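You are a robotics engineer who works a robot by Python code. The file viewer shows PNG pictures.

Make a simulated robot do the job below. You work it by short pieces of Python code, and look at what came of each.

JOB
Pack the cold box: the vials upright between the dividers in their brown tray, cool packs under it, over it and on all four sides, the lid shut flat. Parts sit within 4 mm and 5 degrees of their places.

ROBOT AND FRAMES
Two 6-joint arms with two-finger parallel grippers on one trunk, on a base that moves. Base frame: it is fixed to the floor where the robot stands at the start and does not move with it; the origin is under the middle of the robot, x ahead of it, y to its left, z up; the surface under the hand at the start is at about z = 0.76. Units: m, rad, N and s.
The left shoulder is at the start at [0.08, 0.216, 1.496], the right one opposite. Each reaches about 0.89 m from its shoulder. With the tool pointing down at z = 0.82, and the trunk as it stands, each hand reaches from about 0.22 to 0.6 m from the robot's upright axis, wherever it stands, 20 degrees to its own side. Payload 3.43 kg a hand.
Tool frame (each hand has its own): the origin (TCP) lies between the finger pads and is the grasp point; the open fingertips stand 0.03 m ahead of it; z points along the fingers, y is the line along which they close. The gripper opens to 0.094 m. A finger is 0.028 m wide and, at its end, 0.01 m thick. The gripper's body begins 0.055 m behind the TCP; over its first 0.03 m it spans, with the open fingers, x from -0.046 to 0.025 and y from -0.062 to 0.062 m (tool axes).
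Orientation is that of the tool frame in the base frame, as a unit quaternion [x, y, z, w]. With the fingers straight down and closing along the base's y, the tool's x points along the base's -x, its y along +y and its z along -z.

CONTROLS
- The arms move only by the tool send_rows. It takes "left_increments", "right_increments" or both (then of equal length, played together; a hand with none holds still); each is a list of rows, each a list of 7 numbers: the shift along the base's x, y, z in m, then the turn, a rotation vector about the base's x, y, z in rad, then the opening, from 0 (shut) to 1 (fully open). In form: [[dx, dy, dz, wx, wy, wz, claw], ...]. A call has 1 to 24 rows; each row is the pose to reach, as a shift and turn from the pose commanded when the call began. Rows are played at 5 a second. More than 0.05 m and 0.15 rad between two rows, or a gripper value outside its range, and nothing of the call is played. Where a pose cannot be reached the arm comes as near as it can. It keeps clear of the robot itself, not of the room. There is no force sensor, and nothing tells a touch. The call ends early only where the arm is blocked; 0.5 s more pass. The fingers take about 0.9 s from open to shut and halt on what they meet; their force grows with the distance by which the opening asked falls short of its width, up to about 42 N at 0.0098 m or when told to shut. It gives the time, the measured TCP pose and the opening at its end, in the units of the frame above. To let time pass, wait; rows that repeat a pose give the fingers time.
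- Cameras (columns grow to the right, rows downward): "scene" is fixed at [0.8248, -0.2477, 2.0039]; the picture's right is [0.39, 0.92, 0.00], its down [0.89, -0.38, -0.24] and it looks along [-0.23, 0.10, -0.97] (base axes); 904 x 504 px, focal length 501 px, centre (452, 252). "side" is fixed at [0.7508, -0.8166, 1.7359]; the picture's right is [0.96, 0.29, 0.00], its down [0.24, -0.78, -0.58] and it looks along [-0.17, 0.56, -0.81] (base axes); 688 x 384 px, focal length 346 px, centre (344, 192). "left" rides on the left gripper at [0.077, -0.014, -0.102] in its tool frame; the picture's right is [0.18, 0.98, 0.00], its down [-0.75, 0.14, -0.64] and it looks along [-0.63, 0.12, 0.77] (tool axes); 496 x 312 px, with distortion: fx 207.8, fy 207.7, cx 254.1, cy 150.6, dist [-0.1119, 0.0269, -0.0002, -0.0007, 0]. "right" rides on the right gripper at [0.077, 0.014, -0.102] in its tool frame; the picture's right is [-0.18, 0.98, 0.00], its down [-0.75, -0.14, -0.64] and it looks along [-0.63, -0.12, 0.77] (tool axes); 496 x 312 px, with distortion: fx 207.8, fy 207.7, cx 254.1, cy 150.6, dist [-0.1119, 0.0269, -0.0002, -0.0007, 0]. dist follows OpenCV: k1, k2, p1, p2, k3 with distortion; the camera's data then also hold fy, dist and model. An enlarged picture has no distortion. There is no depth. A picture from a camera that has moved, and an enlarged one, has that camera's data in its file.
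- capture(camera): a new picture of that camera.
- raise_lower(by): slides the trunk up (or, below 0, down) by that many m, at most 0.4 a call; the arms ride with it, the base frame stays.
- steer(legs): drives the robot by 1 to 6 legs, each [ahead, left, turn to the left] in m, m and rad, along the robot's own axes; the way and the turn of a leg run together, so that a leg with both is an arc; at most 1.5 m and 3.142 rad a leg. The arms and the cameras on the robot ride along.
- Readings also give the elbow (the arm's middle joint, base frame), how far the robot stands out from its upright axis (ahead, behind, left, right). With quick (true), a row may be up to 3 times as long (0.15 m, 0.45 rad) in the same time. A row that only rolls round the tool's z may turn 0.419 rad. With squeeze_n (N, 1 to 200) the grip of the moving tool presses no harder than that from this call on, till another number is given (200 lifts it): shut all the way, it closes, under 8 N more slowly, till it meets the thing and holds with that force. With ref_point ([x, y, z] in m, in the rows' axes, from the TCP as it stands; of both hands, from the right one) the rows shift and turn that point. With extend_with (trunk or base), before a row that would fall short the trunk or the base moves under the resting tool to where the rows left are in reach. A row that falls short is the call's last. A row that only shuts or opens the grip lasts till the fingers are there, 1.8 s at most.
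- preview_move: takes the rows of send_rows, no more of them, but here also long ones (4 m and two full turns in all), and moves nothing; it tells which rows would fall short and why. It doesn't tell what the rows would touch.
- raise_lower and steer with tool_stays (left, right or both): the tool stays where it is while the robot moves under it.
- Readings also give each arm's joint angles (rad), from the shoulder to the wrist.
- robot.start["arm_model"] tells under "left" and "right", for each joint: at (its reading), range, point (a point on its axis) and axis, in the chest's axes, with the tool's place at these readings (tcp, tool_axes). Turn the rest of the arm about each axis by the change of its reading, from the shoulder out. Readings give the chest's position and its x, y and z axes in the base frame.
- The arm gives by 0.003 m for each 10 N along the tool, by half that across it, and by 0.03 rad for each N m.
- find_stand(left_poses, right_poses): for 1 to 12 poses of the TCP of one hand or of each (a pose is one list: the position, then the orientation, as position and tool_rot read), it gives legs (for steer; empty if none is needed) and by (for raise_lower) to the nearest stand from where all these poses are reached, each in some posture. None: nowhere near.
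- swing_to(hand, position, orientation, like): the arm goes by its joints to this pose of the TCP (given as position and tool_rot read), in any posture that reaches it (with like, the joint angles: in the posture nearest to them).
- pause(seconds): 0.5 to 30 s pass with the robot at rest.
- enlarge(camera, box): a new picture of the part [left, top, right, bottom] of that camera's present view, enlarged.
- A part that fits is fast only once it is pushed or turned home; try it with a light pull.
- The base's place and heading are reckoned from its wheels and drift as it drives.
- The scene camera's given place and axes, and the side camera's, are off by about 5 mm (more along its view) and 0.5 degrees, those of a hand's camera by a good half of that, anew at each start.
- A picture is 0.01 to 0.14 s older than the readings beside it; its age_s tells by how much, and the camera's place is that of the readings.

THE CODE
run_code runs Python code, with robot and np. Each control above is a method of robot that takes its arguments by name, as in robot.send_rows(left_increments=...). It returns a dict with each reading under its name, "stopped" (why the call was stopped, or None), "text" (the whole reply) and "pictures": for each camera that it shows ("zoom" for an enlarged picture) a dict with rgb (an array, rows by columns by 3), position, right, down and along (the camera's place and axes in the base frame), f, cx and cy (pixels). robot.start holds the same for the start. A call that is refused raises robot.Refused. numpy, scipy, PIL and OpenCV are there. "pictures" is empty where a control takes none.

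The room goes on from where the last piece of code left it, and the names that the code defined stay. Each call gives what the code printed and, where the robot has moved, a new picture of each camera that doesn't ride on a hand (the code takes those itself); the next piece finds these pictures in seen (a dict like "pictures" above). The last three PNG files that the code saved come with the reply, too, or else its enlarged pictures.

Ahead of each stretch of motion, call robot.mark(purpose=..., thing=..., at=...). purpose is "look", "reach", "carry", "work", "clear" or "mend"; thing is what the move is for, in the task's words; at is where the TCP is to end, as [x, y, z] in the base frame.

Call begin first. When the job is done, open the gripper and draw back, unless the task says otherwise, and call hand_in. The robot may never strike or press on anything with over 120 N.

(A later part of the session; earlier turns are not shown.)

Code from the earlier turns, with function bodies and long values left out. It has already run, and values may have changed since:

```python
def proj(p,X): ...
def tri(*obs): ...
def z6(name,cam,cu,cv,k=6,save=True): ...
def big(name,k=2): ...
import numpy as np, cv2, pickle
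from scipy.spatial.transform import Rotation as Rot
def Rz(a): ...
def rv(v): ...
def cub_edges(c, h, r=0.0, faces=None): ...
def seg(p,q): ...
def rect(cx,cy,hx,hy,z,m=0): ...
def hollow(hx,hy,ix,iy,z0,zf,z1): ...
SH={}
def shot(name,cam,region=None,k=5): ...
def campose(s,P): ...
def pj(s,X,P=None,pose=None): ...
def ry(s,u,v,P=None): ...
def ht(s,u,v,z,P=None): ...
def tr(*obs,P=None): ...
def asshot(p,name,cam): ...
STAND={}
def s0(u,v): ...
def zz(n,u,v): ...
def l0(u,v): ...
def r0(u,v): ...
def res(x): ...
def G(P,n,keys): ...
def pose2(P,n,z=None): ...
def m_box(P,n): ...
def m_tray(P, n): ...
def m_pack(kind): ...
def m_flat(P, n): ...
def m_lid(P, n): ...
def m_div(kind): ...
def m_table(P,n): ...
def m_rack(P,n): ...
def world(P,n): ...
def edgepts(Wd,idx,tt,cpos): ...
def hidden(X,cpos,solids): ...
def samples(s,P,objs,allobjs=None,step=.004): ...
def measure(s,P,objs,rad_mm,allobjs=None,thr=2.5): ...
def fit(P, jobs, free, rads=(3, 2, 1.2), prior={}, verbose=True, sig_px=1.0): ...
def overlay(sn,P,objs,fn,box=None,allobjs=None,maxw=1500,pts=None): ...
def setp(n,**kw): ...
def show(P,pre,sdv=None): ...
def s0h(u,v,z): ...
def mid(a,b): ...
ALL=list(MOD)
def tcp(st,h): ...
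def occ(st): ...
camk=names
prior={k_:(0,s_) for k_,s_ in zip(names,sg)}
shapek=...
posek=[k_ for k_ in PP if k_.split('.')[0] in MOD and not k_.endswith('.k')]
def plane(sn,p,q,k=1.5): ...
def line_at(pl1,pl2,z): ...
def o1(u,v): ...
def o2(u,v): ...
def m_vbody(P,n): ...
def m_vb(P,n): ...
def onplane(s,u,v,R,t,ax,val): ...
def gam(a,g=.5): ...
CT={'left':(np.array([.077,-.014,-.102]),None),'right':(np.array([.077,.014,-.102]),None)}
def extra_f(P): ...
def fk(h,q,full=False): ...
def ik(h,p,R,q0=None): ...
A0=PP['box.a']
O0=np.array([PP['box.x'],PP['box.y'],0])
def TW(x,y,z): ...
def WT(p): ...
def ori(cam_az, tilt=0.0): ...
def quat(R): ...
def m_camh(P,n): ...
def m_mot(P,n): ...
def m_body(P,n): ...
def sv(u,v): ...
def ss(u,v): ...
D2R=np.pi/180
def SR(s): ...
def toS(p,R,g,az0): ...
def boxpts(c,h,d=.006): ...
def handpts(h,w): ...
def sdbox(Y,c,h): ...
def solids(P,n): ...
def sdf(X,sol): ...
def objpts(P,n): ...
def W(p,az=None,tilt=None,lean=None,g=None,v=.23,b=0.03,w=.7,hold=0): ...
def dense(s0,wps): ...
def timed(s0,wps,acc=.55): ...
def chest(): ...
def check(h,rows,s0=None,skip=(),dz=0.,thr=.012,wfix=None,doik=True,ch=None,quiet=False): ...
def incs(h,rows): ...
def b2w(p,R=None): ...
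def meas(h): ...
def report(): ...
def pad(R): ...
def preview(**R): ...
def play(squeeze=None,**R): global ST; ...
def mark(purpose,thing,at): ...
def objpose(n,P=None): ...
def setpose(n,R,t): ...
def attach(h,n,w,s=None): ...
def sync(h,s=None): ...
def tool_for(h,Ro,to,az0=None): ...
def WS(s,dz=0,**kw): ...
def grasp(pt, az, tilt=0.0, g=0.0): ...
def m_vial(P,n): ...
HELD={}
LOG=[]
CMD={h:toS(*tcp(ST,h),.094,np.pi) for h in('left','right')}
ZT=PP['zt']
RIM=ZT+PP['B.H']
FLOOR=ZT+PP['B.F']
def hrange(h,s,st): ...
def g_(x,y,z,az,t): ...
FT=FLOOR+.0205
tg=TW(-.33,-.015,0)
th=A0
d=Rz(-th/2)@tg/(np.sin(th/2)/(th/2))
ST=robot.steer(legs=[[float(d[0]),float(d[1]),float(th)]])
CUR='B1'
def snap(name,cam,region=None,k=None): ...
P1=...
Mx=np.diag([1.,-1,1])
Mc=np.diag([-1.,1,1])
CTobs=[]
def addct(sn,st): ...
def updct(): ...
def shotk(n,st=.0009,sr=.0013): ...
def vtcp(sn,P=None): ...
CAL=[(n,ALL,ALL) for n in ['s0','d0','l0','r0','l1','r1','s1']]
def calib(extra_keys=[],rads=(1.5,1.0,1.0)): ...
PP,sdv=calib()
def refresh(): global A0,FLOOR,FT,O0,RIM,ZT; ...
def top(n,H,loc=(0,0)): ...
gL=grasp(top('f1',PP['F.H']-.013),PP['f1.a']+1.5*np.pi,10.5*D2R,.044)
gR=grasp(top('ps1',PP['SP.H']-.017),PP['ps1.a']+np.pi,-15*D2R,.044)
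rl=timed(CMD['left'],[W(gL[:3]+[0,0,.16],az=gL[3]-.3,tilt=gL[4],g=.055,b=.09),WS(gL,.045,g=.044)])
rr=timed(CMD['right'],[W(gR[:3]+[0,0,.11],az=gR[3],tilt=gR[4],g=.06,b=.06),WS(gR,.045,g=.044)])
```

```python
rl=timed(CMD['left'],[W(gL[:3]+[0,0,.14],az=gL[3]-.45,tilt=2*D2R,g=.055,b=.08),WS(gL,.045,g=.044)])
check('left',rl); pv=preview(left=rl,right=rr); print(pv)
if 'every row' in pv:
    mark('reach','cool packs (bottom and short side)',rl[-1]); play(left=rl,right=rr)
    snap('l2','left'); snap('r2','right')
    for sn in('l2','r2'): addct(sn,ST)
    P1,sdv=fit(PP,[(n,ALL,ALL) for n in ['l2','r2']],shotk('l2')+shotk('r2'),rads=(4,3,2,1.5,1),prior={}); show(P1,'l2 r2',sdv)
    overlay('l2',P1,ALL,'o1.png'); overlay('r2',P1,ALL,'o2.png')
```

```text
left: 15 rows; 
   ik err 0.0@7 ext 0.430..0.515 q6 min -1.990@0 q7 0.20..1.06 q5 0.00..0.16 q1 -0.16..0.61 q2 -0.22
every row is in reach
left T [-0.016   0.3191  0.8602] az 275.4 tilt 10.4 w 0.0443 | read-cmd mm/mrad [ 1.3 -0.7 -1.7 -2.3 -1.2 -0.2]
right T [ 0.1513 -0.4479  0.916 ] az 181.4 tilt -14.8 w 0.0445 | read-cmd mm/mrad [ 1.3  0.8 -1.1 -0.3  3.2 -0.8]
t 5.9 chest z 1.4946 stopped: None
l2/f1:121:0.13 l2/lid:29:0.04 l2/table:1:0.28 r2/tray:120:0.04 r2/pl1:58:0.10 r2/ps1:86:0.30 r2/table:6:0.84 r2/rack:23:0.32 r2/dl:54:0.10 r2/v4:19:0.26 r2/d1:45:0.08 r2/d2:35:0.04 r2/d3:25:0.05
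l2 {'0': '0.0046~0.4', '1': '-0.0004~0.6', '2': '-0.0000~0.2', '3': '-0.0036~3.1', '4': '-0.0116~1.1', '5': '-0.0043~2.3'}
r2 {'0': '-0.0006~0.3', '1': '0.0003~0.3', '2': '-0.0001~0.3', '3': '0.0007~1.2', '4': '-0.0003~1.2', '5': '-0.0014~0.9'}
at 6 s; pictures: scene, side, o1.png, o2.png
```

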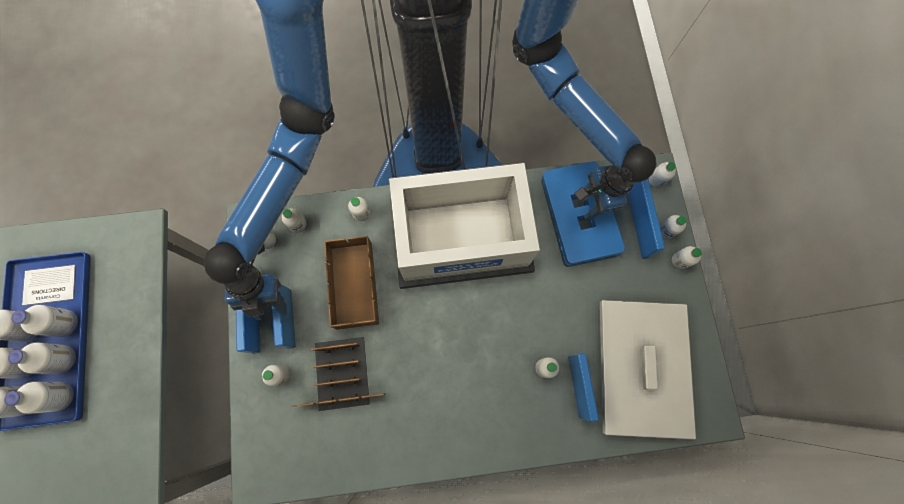

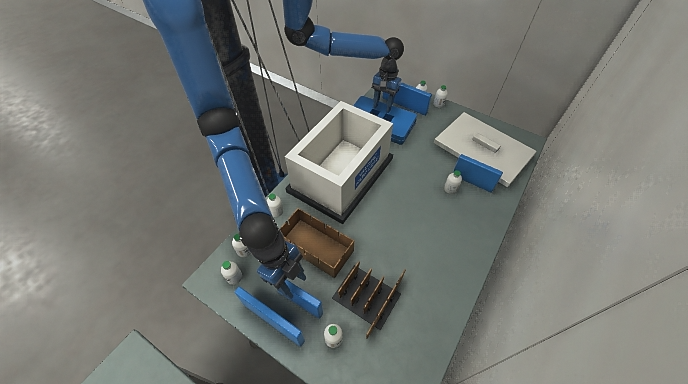

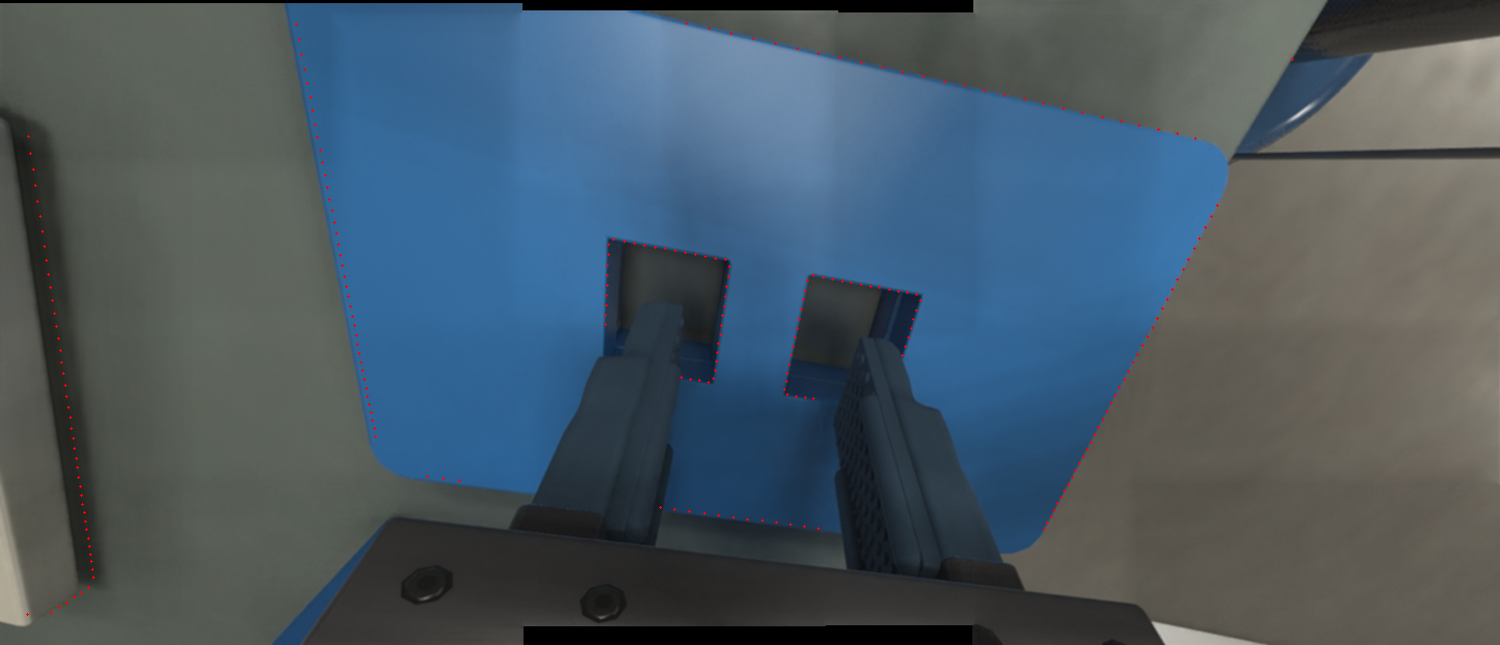

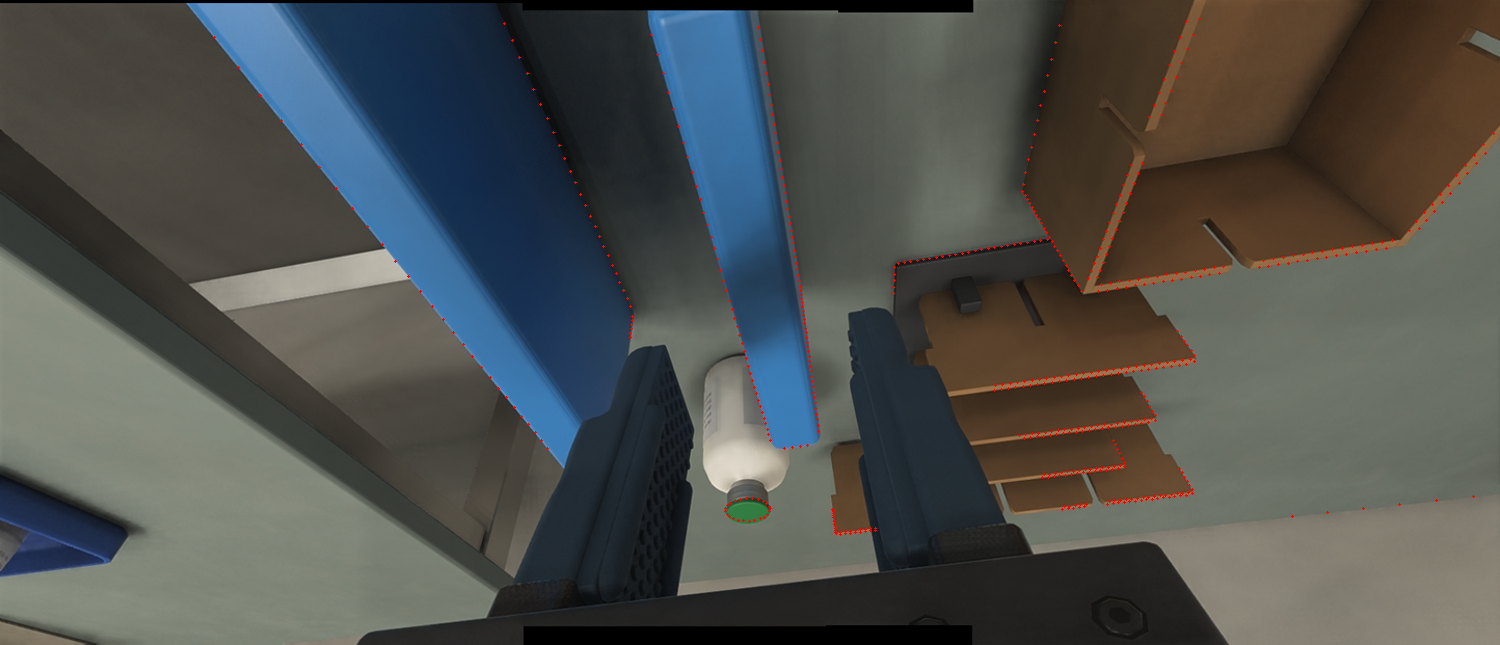

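```python
updct()
P1,sdv=fit(PP,[('l2',['f1'],ALL),('r2',ALL,ALL)],shotk('l2')+shotk('r2'),rads=(3,2,1.5,1),prior=prior); show(P1,'l2 r2',sdv); PP=P1
CAL+=[('l2',['f1','table'],ALL),('r2',ALL,ALL)]
PP,sdv=calib(rads=(1.5,1,1,.8)); refresh(); show(PP,'zt left right B1 l0 r0 l1 r1 l2 r2 FG B T F SP PS PL D V box f1 ps1',sdv)
overlay('l2',PP,ALL,'o1.png')
for h in CMD: print(h,np.round((vtcp(h[0]+'2')-CMD[h])[:6]*1000,1),np.round((meas(h)-CMD[h])[:6]*1000,1))
```

```text
l2/f1:152:0.07 r2/tray:120:0.03 r2/pl1:58:0.10 r2/ps1:87:0.31 r2/table:6:1.16 r2/rack:23:0.34 r2/dl:54:0.11 r2/v4:20:0.29 r2/d1:45:0.09 r2/d2:35:0.04 r2/d3:25:0.07
l2 {'0': '0.0021~0.3', '1': '-0.0004~0.2', '2': '0.0014~0.1', '3': '-0.0000~1.2', '4': '0.0010~1.1', '5': '0.0001~1.0'}
r2 {'0': '-0.0006~0.2', '1': '0.0002~0.2', '2': '-0.0002~0.2', '3': '0.0004~0.9', '4': '-0.0003~0.8', '5': '-0.0009~0.7'}
zt {'zt': '0.7592~1.4'}
left {'0': '0.0004~0.2', '1': '-0.0009~0.6', '2': '0.0017~1.1', '3': '-0.0029~1.2', '4': '0.0005~1.2', '5': '0.0025~1.2'}
right {'0': '0.0007~0.2', '1': '-0.0032~0.6', '2': '0.0058~1.2', '3': '0.0010~1.1', '4': '-0.0007~1.2', '5': '-0.0001~1.1'}
B1 {'x': '-0.0002~0.9', 'y': '0.0007~0.9', 'a': '0.0034~1.2'}
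l0 {'0': '-0.0001~0.7', '1': '0.0004~0.6', '2': '-0.0005~0.6', '3': '0.0003~1.1', '4': '0.0005~1.0', '5': '0.0002~1.0'}
r0 {'0': '-0.0001~0.7', '1': '-0.0002~0.6', '2': '0.0001~0.6', '3': '-0.0003~1.0', '4': '0.0001~1.0', '5': '0.0005~1.0'}
l1 {'0': '-0.0002~0.6', '1': '0.0012~0.5', '2': '-0.0003~0.5', '3': '-0.0010~1.1', '4': '-0.0007~1.0', '5': '0.0003~1.0'}
r1 {'0': '0.0004~0.6', '1': '-0.0006~0.6', '2': '0.0007~0.5', '3': '0.0002~1.0', '4': '0.0002~1.0', '5': '-0.0000~1.0'}
l2 {'0': '0.0008~0.7', '1': '-0.0004~0.6', '2': '0.0007~0.6', '3': '0.0001~1.2', '4': '0.0004~1.1', '5': '0.0001~1.1'}
r2 {'0': '-0.0002~0.7', '1': '0.0001~0.6', '2': '-0.0001~0.6', '3': '0.0003~1.1', '4': '-0.0003~1.0', '5': '-0.0006~1.0'}
FG {'x': '0.0137~0.1', 'y': '0.0008~0.3', 'z': '0.0294~0.9'}
B {'hx': '0.1042~0.2', 'hy': '0.1558~0.2', 'ix': '0.0761~0.1', 'iy': '0.1277~0.2', 'H': '0.1823~0.4', 'F': '0.0283~0.4'}
T {'hx': '0.1046~0.2', 'hy': '0.0531~0.1', 'w': '0.0030~0.1', 'H': '0.0703~0.3', 'sp': 0.051, 'sw': 0.004, 'sd': 0.025}
F {'hx': '0.1257~0.2', 'hy': '0.0741~0.2', 'H': '0.0205~0.2', 'r': '0.0006~0.5', 'b': '0.0120~0.1', 'l': '0.0360~0.2', 'w': '0.0400~0.3'}
SP {'hy': '0.0098~0.1', 'H': '0.1006~0.4', 'r': '0.0039~0.4'}
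PS {'hx': '0.0735~0.2'}
PL {'hx': '0.1035~0.2'}
D {'hy': '0.0015~0.0', 'H': '0.0655~0.3', 'z0': 0.005}
V {'r': '0.0112~0.1', 'H': '0.0895~0.4'}
box {'x': '0.5110~0.8', 'y': '-0.0740~0.6', 'a': '-0.2770~1.4'}
f1 {'x': '0.5805~0.9', 'y': '0.2323~0.8', 'a': '-0.1803~1.9', 'k': 1.0}
ps1 {'x': '0.5401~1.1', 'y': '-0.5487~0.9', 'a': '-0.2517~1.9'}
left [-0.2 -0.4 -1.4 -0.7 -2.   0.9] [ 0.4 -0.7 -1.7 -1.7 -1.2 -0.2]
right [-0.2 -0.3 -0.8 -0.2  2.6  0.4] [ 0.9  0.8 -1.1  0.4  3.2 -0.8]
at 6 s; pictures: o1.png
```

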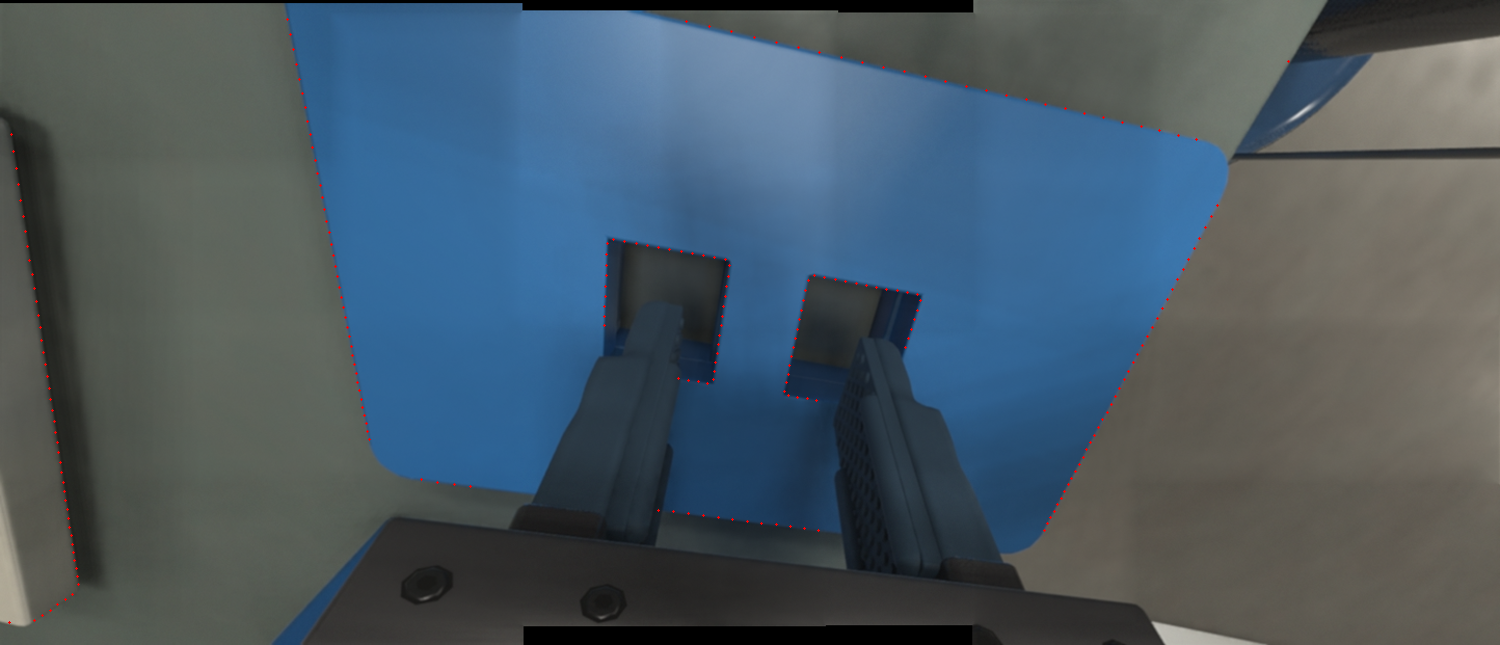

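```python
def fix(h,sn,k=1.):
    v=vtcp(sn); CMD[h][:6]+=k*(v[:6]-CMD[h][:6])
fix('left','l2'); fix('right','r2')
gL=grasp(top('f1',PP['F.H']-.013),PP['f1.a']+1.5*np.pi,10.5*D2R,.044)
gR=grasp(top('ps1',PP['SP.H']-.017),PP['ps1.a']+np.pi,-15*D2R,.044)
rl=timed(CMD['left'],[WS(gL,v=.1,hold=2),W(None,g=0)]); rr=timed(CMD['right'],[WS(gR,v=.1,hold=2),W(None,g=0)])
check('left',rl[:-1]); check('right',rr[:-1]); print(len(rl),len(rr))
mark('reach','cool packs (bottom and short side)',gL); play(left=rl,right=rr)
```

```text
left: 5 rows; tip-f1 3.2@3, tip-f2 7.7@3, fing-f1 10.8@3
   ik err 0.0@2 ext 0.520..0.552 q6 min -1.533@0 q7 1.04..1.06 q5 0.16..0.16 q1 0.60..0.60 q2 -0.19
right: 5 rows; tip-ps1 11.9@2
   ik err 0.0@2 ext 0.567..0.594 q6 min -1.358@0 q7 -0.62..-0.60 q5 0.14..0.15 q1 0.55..0.55 q2 0.17
6 6
left T [-0.0159  0.3194  0.8156] az 275.3 tilt 10.8 w 0.0237 | read-cmd mm/mrad [ 1.5 -0.2 -1.1 -4.1  4.4  0.6]
right T [ 0.1533 -0.4483  0.8707] az 181.6 tilt -15.2 w 0.0196 | read-cmd mm/mrad [ 3.3 -0.3 -1.1  2.  -3.  -1.3]
t 9.0 chest z 1.4955 stopped: None
at 9 s; pictures: scene, side
```

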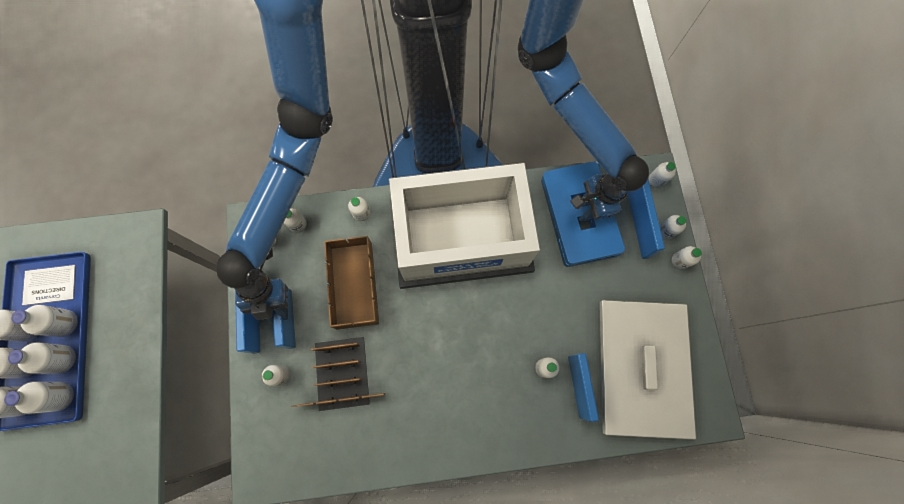

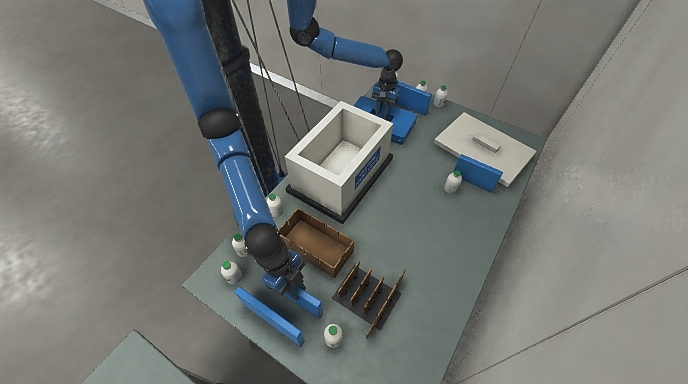

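```python
PP0=dict(PP)
attach('left','f1',.024); attach('right','ps1',.0196)
sT=tool_for('left',Rz(A0-np.pi/2),TW(0,0,RIM+.007),az0=A0+np.pi); print(sT,(sT[3]-A0)/D2R)
s0=CMD['left']; zt_=sT[2]+.006
wp=[W([s0[0],s0[1],s0[2]+.07],b=.02),W([s0[0],s0[1],zt_],az=s0[3]-.25,b=.04),W(TW(.005,.08,zt_),az=sT[3]+.22,tilt=9*D2R,b=.05),W(sT[:3],az=sT[3],tilt=9*D2R)]
rl=timed(s0,wp); check('left',rl,skip=['f2'],thr=.02); print(preview(left=rl))
```

```text
[ 0.5162 -0.0755  0.9855  2.8646  0.1833  0.      0.    ] 180.0
left: 16 rows; held-box 5.2@15, tip-box 17.8@12
   ik err 0.3@12 ext 0.405..0.543 q6 min -2.007@12 q7 0.64..1.06 q5 0.10..0.16 q1 -0.60..0.60 q2 -0.23
every row is in reach
at 9 s; pictures: scene, side
```

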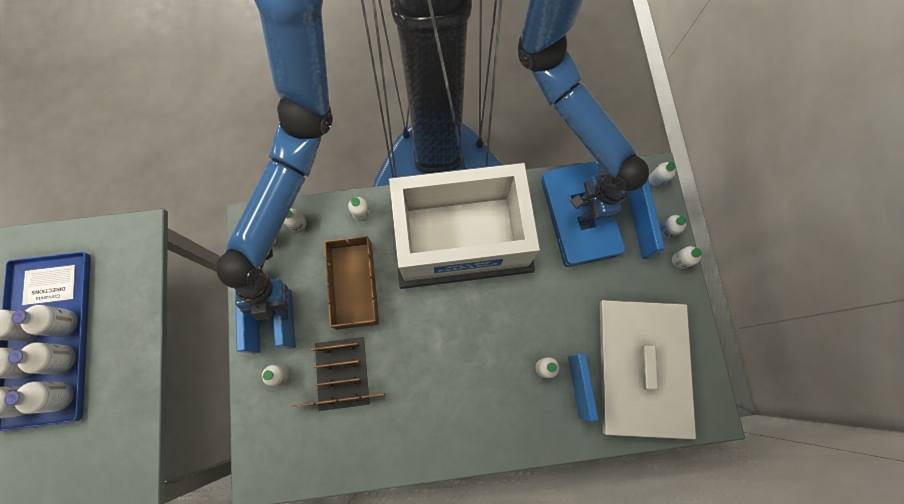

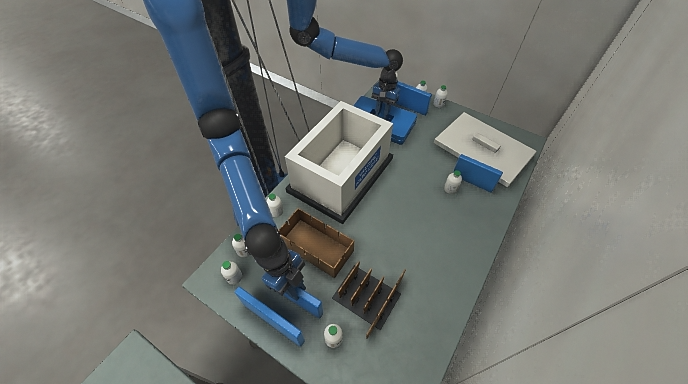

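```python
def trunk(by,**kw):
    global ST
    z0=ST['chest position'][2]; ST=robot.raise_lower(by=by,**kw)
    for h in CMD:
        if kw.get('tool_stays') not in(h,'both'): CMD[h][2]+=by
    report()
mark('carry','cool pack for the bottom',CMD['left'][:3]+[0,0,.012]); trunk(.012)
sT=tool_for('left',Rz(A0-np.pi/2),TW(0,0,RIM+.011),az0=A0+np.pi)
s0=CMD['left']; zt_=sT[2]+.007
wp=[W([s0[0],s0[1],s0[2]+.06],b=.02),W([s0[0],s0[1],zt_],az=s0[3]-.25,b=.04),W(TW(.005,.08,zt_),az=sT[3]+.22,tilt=9*D2R,b=.05),W(sT[:3],az=sT[3],tilt=10.5*D2R)]
rl=timed(s0,wp); check('left',rl,skip=['f2'],thr=.02)
s1=CMD['right']; sR=tool_for('right',Rz(A0),TW(.03,-.29,RIM+.015))
rr=timed(s1,[W(s1[:3]+[0,0,.11],b=.05,v=.18),WS(sR,v=.18)]); check('right',rr,thr=.02)
pv=preview(left=rl,right=rr); print(pv)
```

```text
left T [-0.0159  0.3192  0.8291] az 275.3 tilt 10.8 w 0.0237 | read-cmd mm/mrad [ 1.5 -0.4  0.4 -4.1  4.4  0.6]
right T [ 0.1525 -0.4479  0.885 ] az 181.6 tilt -15.1 w 0.0196 | read-cmd mm/mrad [ 2.5  0.3  1.2  2.  -1.  -1.1]
t 9.8 chest z 1.5076 stopped: None
left: 16 rows; held-box 11.2@15
   ik err 0.0@3 ext 0.410..0.544 q6 min -1.989@12 q7 0.63..1.06 q5 0.10..0.16 q1 -0.59..0.60 q2 -0.23
right: 11 rows; held-table 15.4@0
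   ik err 0.0@9 ext 0.333..0.586 q6 min -1.809@10 q7 -0.61..-0.23 q5 0.07..0.15 q1 0.25..0.55 q2 -0.29
every row is in reach
at 10 s; pictures: scene, side
```

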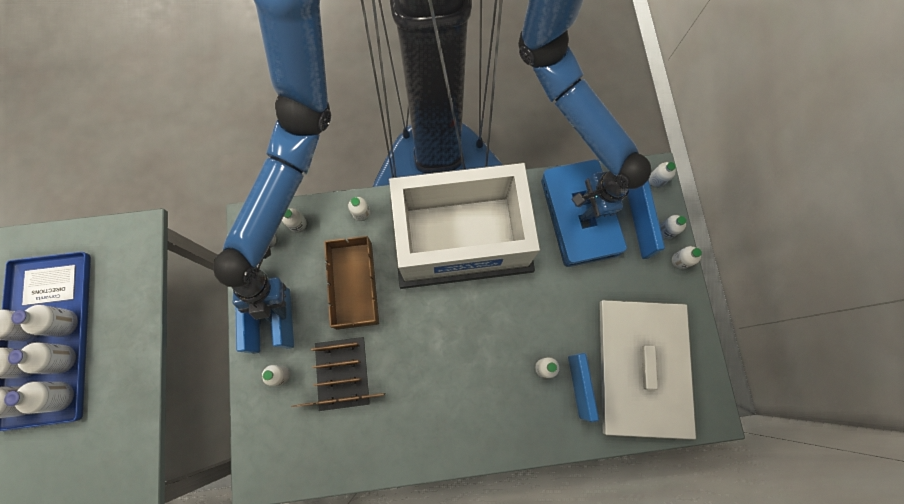

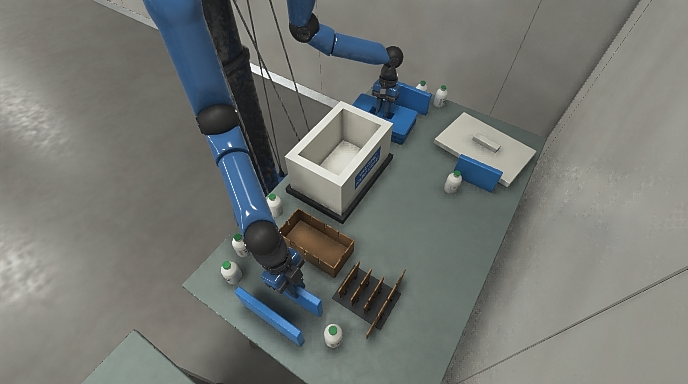

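```python
mark('carry','cool pack for the bottom',rl[-1]); play(left=rl,right=rr)
sync('left',meas('left')); sync('right',meas('right'))
snap('l3','left'); snap('s3','scene',(375,150,555,295)); snap('d3_','side',(275,70,405,215)); addct('l3',ST)
def objk(n,st=.004,sr=.03):
    ks=[f'{n}.{k}' for k in('x','y','z','a','rx','ry')]
    for i,k_ in enumerate(ks): prior[k_]=(PP[k_],st if i<3 else sr)
    return ks
P1,sdv=fit(PP,[(n,['box','f1'],ALL) for n in ['l3','s3','d3_']],shotk('l3')+objk('f1'),rads=(3,2,1.5,1,.8),prior=prior); show(P1,'l3 f1',sdv)
def rel(n,P=None,ref='box'):
    P=PP if P is None else P; R,t=objpose(n,P); Rb,tb=objpose(ref,P); e=Rot.from_matrix(Rb.T@R).as_euler('ZYX')/D2R
    print(n,'in',ref,'mm',np.round((t-tb)@Rb*1000,1),'yaw,pitch,roll deg',np.round(e,2))
rel('f1',P1); print(np.round((vtcp('l3',P1)-CMD['left'])[:6]*1000,1))
overlay('l3',P1,['box','f1'],'o1.png',allobjs=ALL); overlay('s3',P1,['box','f1'],'o2.png',allobjs=ALL); overlay('d3_',P1,['box','f1'],'o3.png',allobjs=ALL)
```

```text
left T [ 0.0098 -0.0002  0.9895] az 180.2 tilt 10.7 w 0.0237 | read-cmd mm/mrad [ 4.1 -1.4  0.   3.9  4.3  3.9]
right T [ 0.0267 -0.2887  1.0706] az 180.3 tilt -15.2 w 0.0196 | read-cmd mm/mrad [ 4.7  0.1  1.5  5.4 -3.7  1.7]
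t 13.5 chest z 1.5075 stopped: None
l3/box:40:0.06 l3/f1:111:0.04 s3/box:292:0.05 s3/f1:111:0.13 d3_/box:263:0.08 d3_/f1:138:0.20
l3 {'0': '-0.0005~0.3', '1': '-0.0003~0.2', '2': '0.0006~0.1', '3': '0.0002~1.2', '4': '0.0002~1.0', '5': '-0.0002~1.0'}
f1 {'x': '0.5142~0.1', 'y': '-0.0741~0.1', 'a': '-1.8436~1.4', 'z': '0.9532~0.2', 'rx': '-0.0021~3.0', 'ry': '0.0005~1.5'}
f1 in box mm [  3.1   0.8 193.9] yaw,pitch,roll deg [-89.76   0.03  -0.12]
[ 3.9 -0.  -0.3  3.9  5.  -0.1]
at 13 s; pictures: scene, side, o1.png, o2.png, o3.png
```

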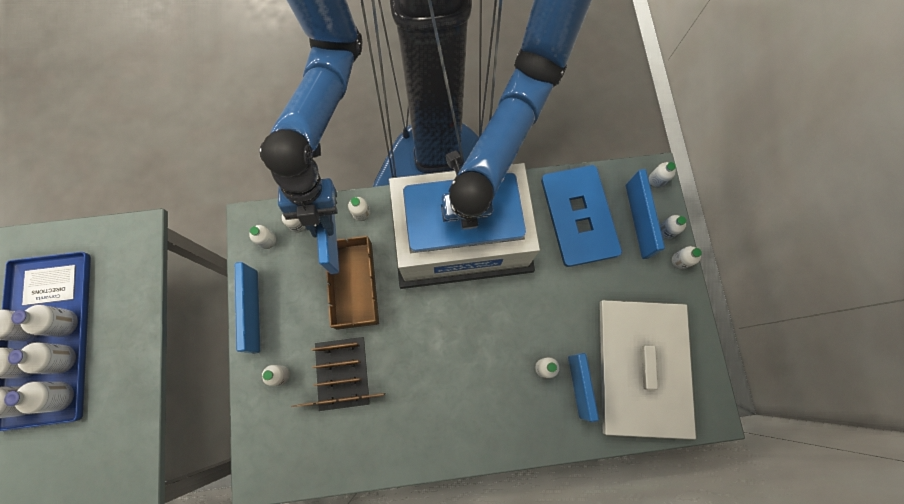

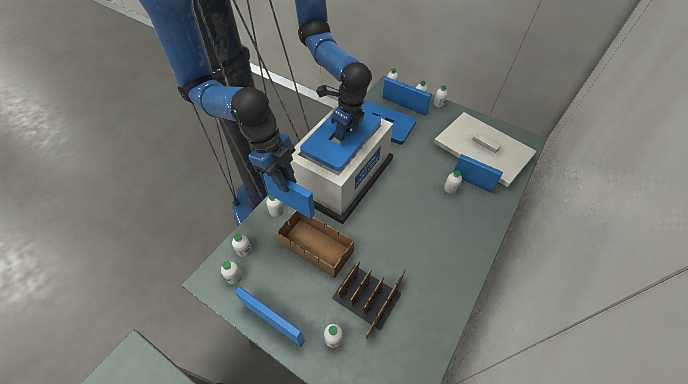

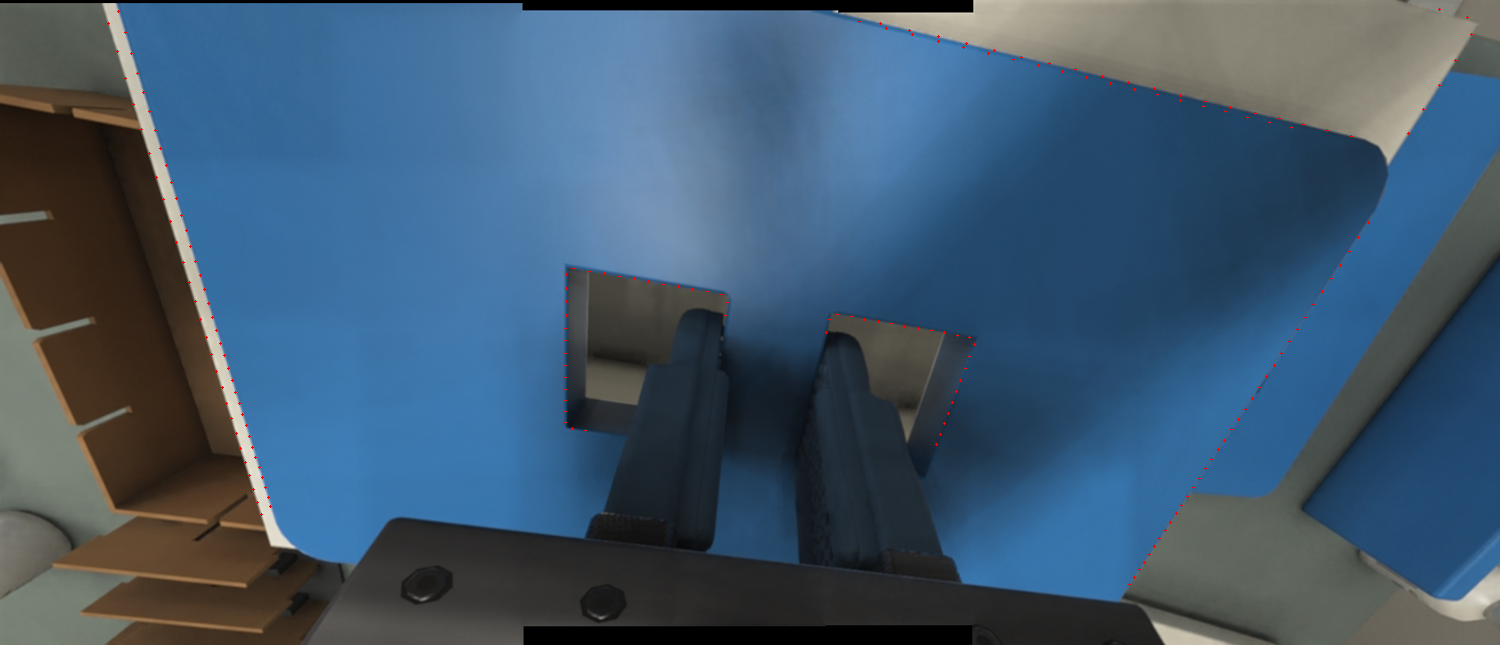

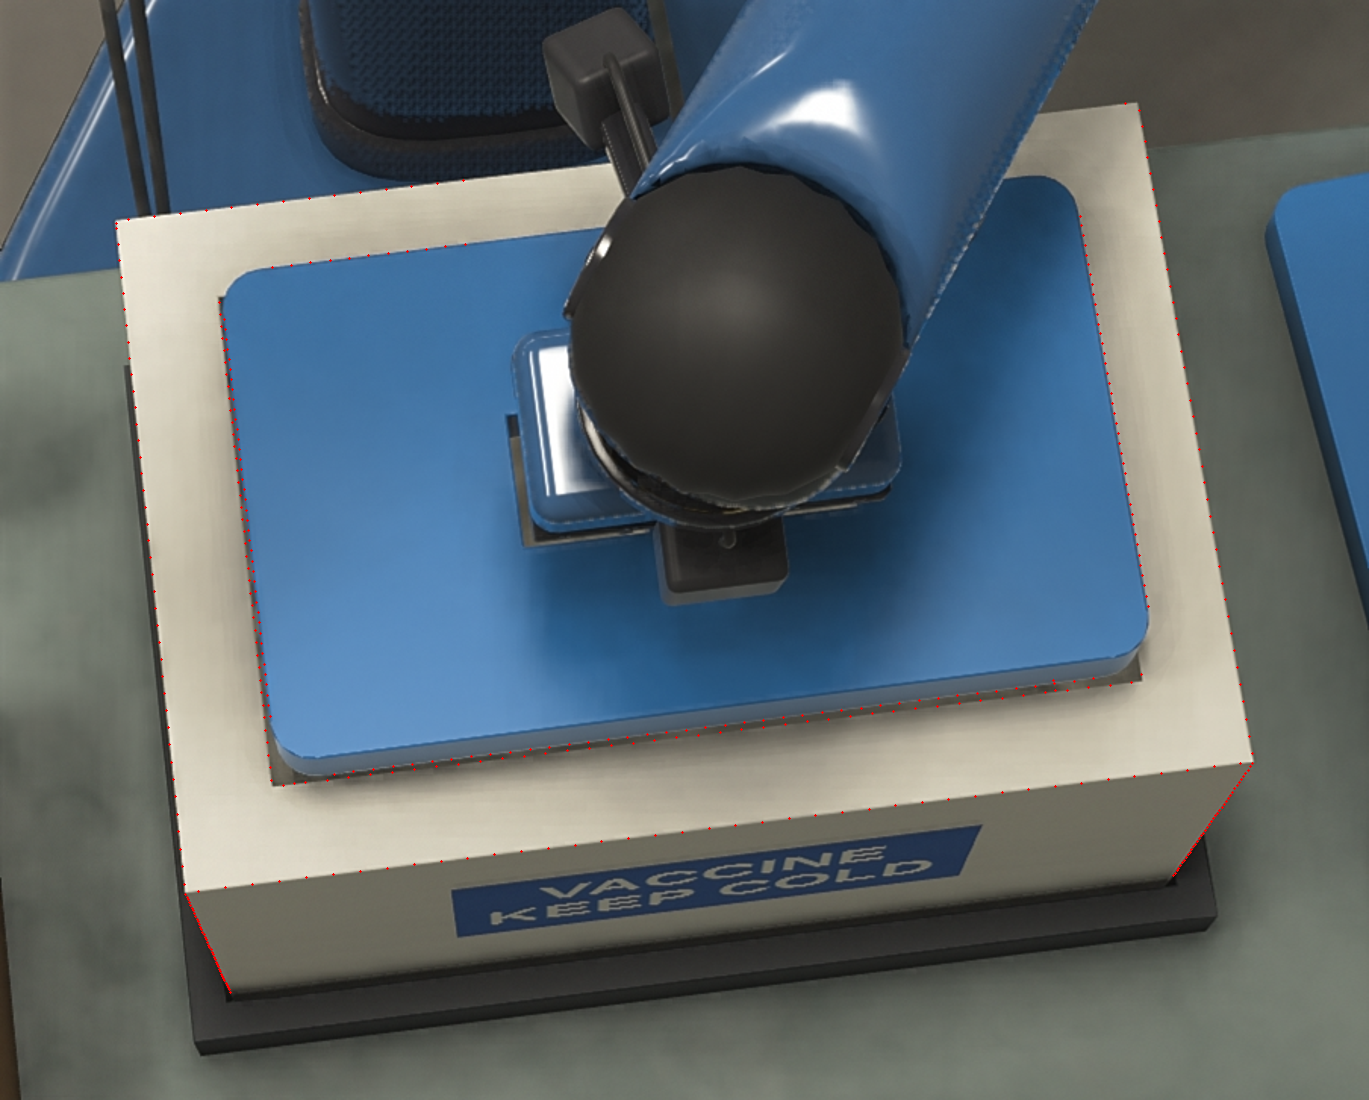

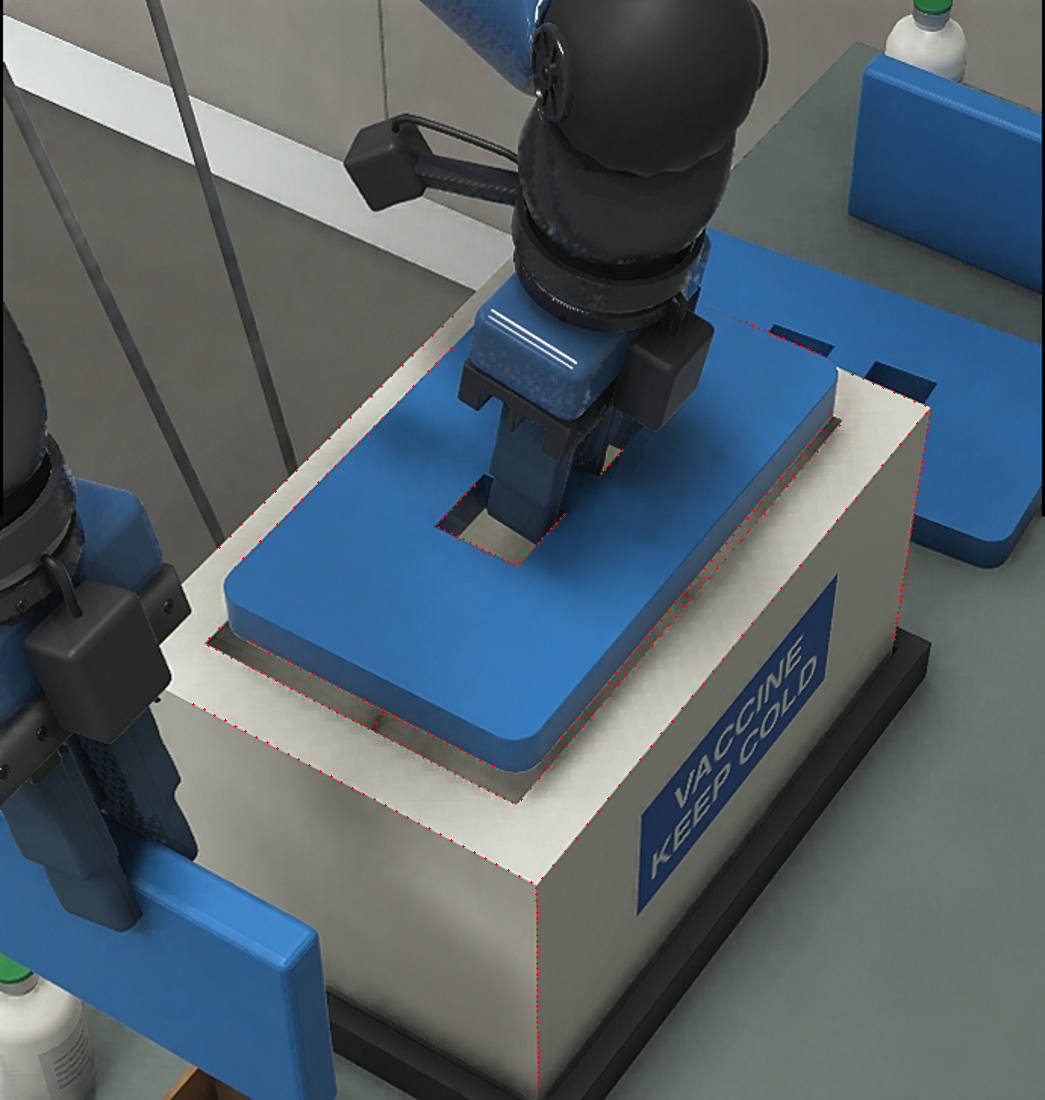

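```python
import re
for c,m,t in LOG: print([l for l in t.split('\n') if l.startswith(('robot x','chest','t:'))])
print(ST['text'])
cp,Rc=chest()
for h in CMD:
    T,R=fk(h,np.array(ST[h+'_joint angles'])); print(h,cp+Rc@T-np.array(ST[h+'_position']))
```

```text
['t: 5.9', 'robot x, y, heading: [0.1864, 0.0041, -0.279]', 'chest position: [0.1862, 0.0025, 1.4946]', 'chest axes: [[0.9606, -0.2779, 0.0001], [0.2779, 0.9606, 0.0001], [-0.0001, -0.0001, 1.0]]']
['t: 9.0', 'robot x, y, heading: [0.1865, 0.0041, -0.279]', 'chest position: [0.1872, 0.0019, 1.4955]', 'chest axes: [[0.9606, -0.278, -0.0005], [0.278, 0.9606, -0.0001], [0.0005, -0.0001, 1.0]]']
['t: 13.5', 'robot x, y, heading: [0.1864, 0.004, -0.279]', 'chest position: [0.1873, 0.001, 1.5075]', 'chest axes: [[0.9606, -0.2779, -0.0006], [0.2779, 0.9606, -0.0001], [0.0006, -0.0001, 1.0]]']
t: 13.5
left_position: [0.5203, -0.0787, 0.9895]
left_tool_rot: [0.137, 0.986, 0.011, -0.093]
left_gripper_width: 0.0237
left_joint angles: [-0.583, 0.017, 0.0, 1.812, 0.113, -1.983, 0.627]
left_elbow: [0.3504, 0.1532, 1.1472]
right_position: [0.4567, -0.3606, 1.0706]
right_tool_rot: [0.136, 0.982, -0.019, 0.131]
right_gripper_width: 0.0196
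right_joint angles: [0.25, -0.279, 0.0, 2.347, 0.068, -1.81, -0.232]
right_elbow: [0.1496, -0.1942, 1.1463]
left joints allow a turn about the tool's z of: [3.491, -2.269]
right joints allow a turn about the tool's z of: [3.142, -2.793]
trunk travel left (down, up): [-0.839, 0.001]
robot x, y, heading: [0.1864, 0.004, -0.279]
stands out: [0.44, 0.384, 0.337, 0.337]
chest position: [0.1873, 0.001, 1.5075]
chest axes: [[0.9606, -0.2779, -0.0006], [0.2779, 0.9606, -0.0001], [0.0006, -0.0001, 1.0]]
left [-0.0001  0.0015  0.0002]
right [-0.0008 -0.0002 -0.0005]
at 13 s; pictures: none, as the robot has not moved
```

```python
PP=P1; fix('left','l3'); attach('left','f1',.024)
sA=tool_for('left',Rz(A0-np.pi/2),TW(0,0,RIM+.006)); sB=tool_for('left',Rz(A0-np.pi/2),TW(0,0,FLOOR-.0005))
rl=timed(CMD['left'],[WS(sA,v=.02,b=.002),WS(sA,-.016,v=.04,b=.002),WS(sB,.012,v=.12,b=.002),WS(sB,v=.03,hold=1),W(None,g=.040)])
check('left',rl,thr=.01); print(np.round(rl[:,:3]-rl[0,:3],4)); print(preview(left=rl))
mark('carry','cool pack for the bottom',sB); play(left=rl)
sync('left',sB+[0,0,.0005,0,0,0,0]); HELD.pop('left')
```

```text
left: 13 rows; held-box -0.5@11, body-box 6.9@9, tip-box 3.5@12, cam-box 7.5@11
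   ik err 0.0@7 ext 0.479..0.600 q6 min -1.973@0 q7 0.57..0.63 q5 0.10..0.11 q1 -0.59..-0.58 q2 -0.00
[[ 0.      0.      0.    ]
 [-0.0015  0.     -0.0047]
 [-0.0015  0.     -0.0124]
 [-0.0015  0.     -0.0221]
 [-0.0015  0.     -0.0439]
 [-0.0015  0.     -0.0668]
 [-0.0015  0.     -0.0898]
 [-0.0015  0.     -0.1127]
 [-0.0015  0.     -0.1356]
 [-0.0015  0.     -0.1524]
 [-0.0015  0.     -0.1582]
 [-0.0015  0.     -0.1631]
 [-0.0015  0.     -0.1631]]
every row is in reach
left T [ 0.0019 -0.0014  0.8221] az 180.2 tilt 10.2 w 0.0399 | read-cmd mm/mrad [-4.3 -0.4 -1.   3.1 -7.4 -5.8]
right T [ 0.0266 -0.2889  1.0706] az 180.3 tilt -15.2 w 0.0196 | read-cmd mm/mrad [ 4.5 -0.1  1.5  5.4 -3.7  1.7]
t 17.3 chest z 1.5081 stopped: None
at 17 s; pictures: scene, side
```

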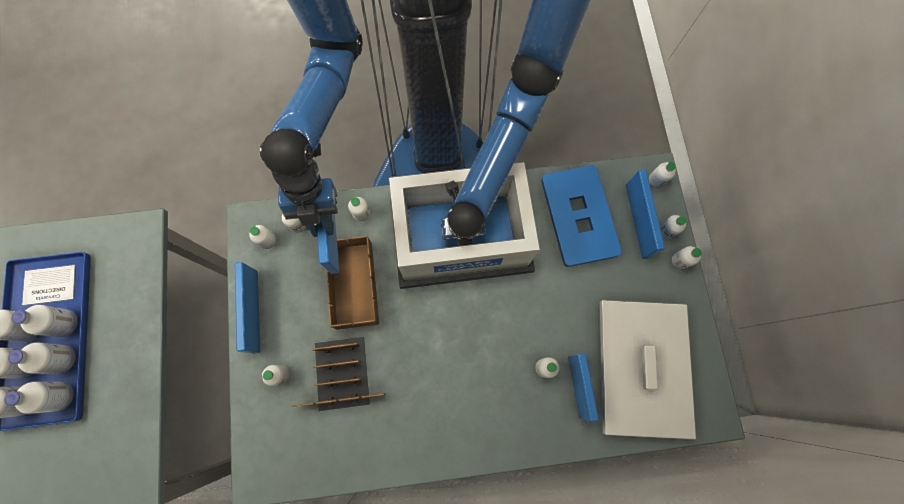

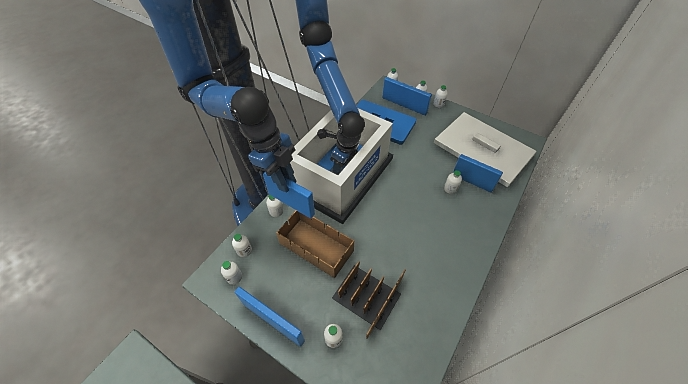

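```python
snap('l4','left'); addct('l4',ST)
setpose('f1',Rz(A0-np.pi/2),TW(0,0,FLOOR))
P1,sdv=fit(PP,[('l4',['box','f1'],ALL)],shotk('l4')+objk('f1',.002,.01),rads=(3,2,1.5,1,.8),prior=prior); rel('f1',P1); print(np.round((vtcp('l4',P1)-CMD['left'])[:6]*1000,1))
overlay('l4',P1,['box','f1'],'o1.png',allobjs=ALL)
OFF={'left':np.array([3.7,-.4,-1.7,3.2,3.0,.8])*1e-3,'right':np.array([-.2,-.3,-.8,-.2,2.6,.4])*1e-3}
offs=[{'left':np.zeros(6),'right':np.zeros(6)}]+[{'left':np.array([-.2,-.4,-1.4,-.7,-2,.9])*1e-3,'right':OFF['right'].copy()}]*2+[{h:OFF[h].copy() for h in OFF}]
def parse(t):
    d={}
    for l in t.split('\n'):
        if ': [' in l:
            k_,v=l.split(': ',1)
            try: d[k_]=eval(v)
            except: pass
    return d
def jerr(h,raw,d):
    cp,Rc=b2w(np.array(d['chest position']),np.array(d['chest axes']).T)
    qm=np.array(d[h+'_joint angles']); q,e=ik(h,(raw[:3]-cp)@Rc,Rc.T@SR(raw),qm); return qm,(qm-q)*1000
for h in CMD:
    for (c,m,t),o in zip(LOG,offs):
        raw=c[h].copy(); raw[:6]-=o[h]; qm,e=jerr(h,raw,parse(t)); print(h,qm,np.round(e,1),np.round((m[h]-raw)[:6]*1000,1))
```

```text
l4/f1:108:0.06
f1 in box mm [-1.9 -0.4 28.8] yaw,pitch,roll deg [-90.05   0.23  -0.05]
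[-4.7  0.7 -1.2  0.8 -5.5 -6.5]
left [ 0.593 -0.192  0.     1.658  0.161 -1.552  1.065] [ 1.6  0.8  0.  -5.3 -0.2  6.6 -3.8] [ 1.3 -0.7 -1.7 -2.3 -1.2 -0.2]
left [ 0.597 -0.15   0.     1.473  0.166 -1.415  1.037] [  1.7   5.5   0.  -10.7   1.8   4.9  -4.9] [ 1.3 -0.6 -2.5 -4.8  2.4  1.5]
left [-0.583  0.017  0.     1.812  0.113 -1.983  0.627] [  9.1   7.3   0.  -12.3   1.2   3.1  -4.3] [ 3.9 -1.8 -1.4  3.2  2.3  4.8]
left [-0.602  0.065  0.     1.223  0.099 -1.438  0.581] [ -4.3   7.2   0.  -14.   -3.8   9.7   6.1] [-0.6 -0.8 -2.7  6.3 -4.4 -5. ]
right [ 0.555  0.166  0.     1.429  0.145 -1.381 -0.595] [-4.1  0.9  0.  -3.9 -1.  -0.5  2.5] [ 1.3  0.8 -1.1 -0.3  3.2 -0.8]
right [ 0.553  0.187  0.     1.258  0.155 -1.227 -0.618] [-5.5  4.1  0.  -7.8  0.6  3.5  2.9] [ 3.1 -0.6 -1.9  1.8 -0.4 -0.9]
right [ 0.25  -0.279  0.     2.347  0.068 -1.81  -0.232] [-6.1 10.   0.  -7.5 -1.2 -1.4  0.6] [ 4.5 -0.2  0.7  5.2 -1.1  2.1]
right [ 0.25  -0.279  0.     2.347  0.068 -1.81  -0.232] [-1.  12.7  0.  -7.6  0.5 -4.1 -3.7] [ 4.3 -0.4  0.7  5.2 -1.1  2.1]
at 17 s; pictures: o1.png
```

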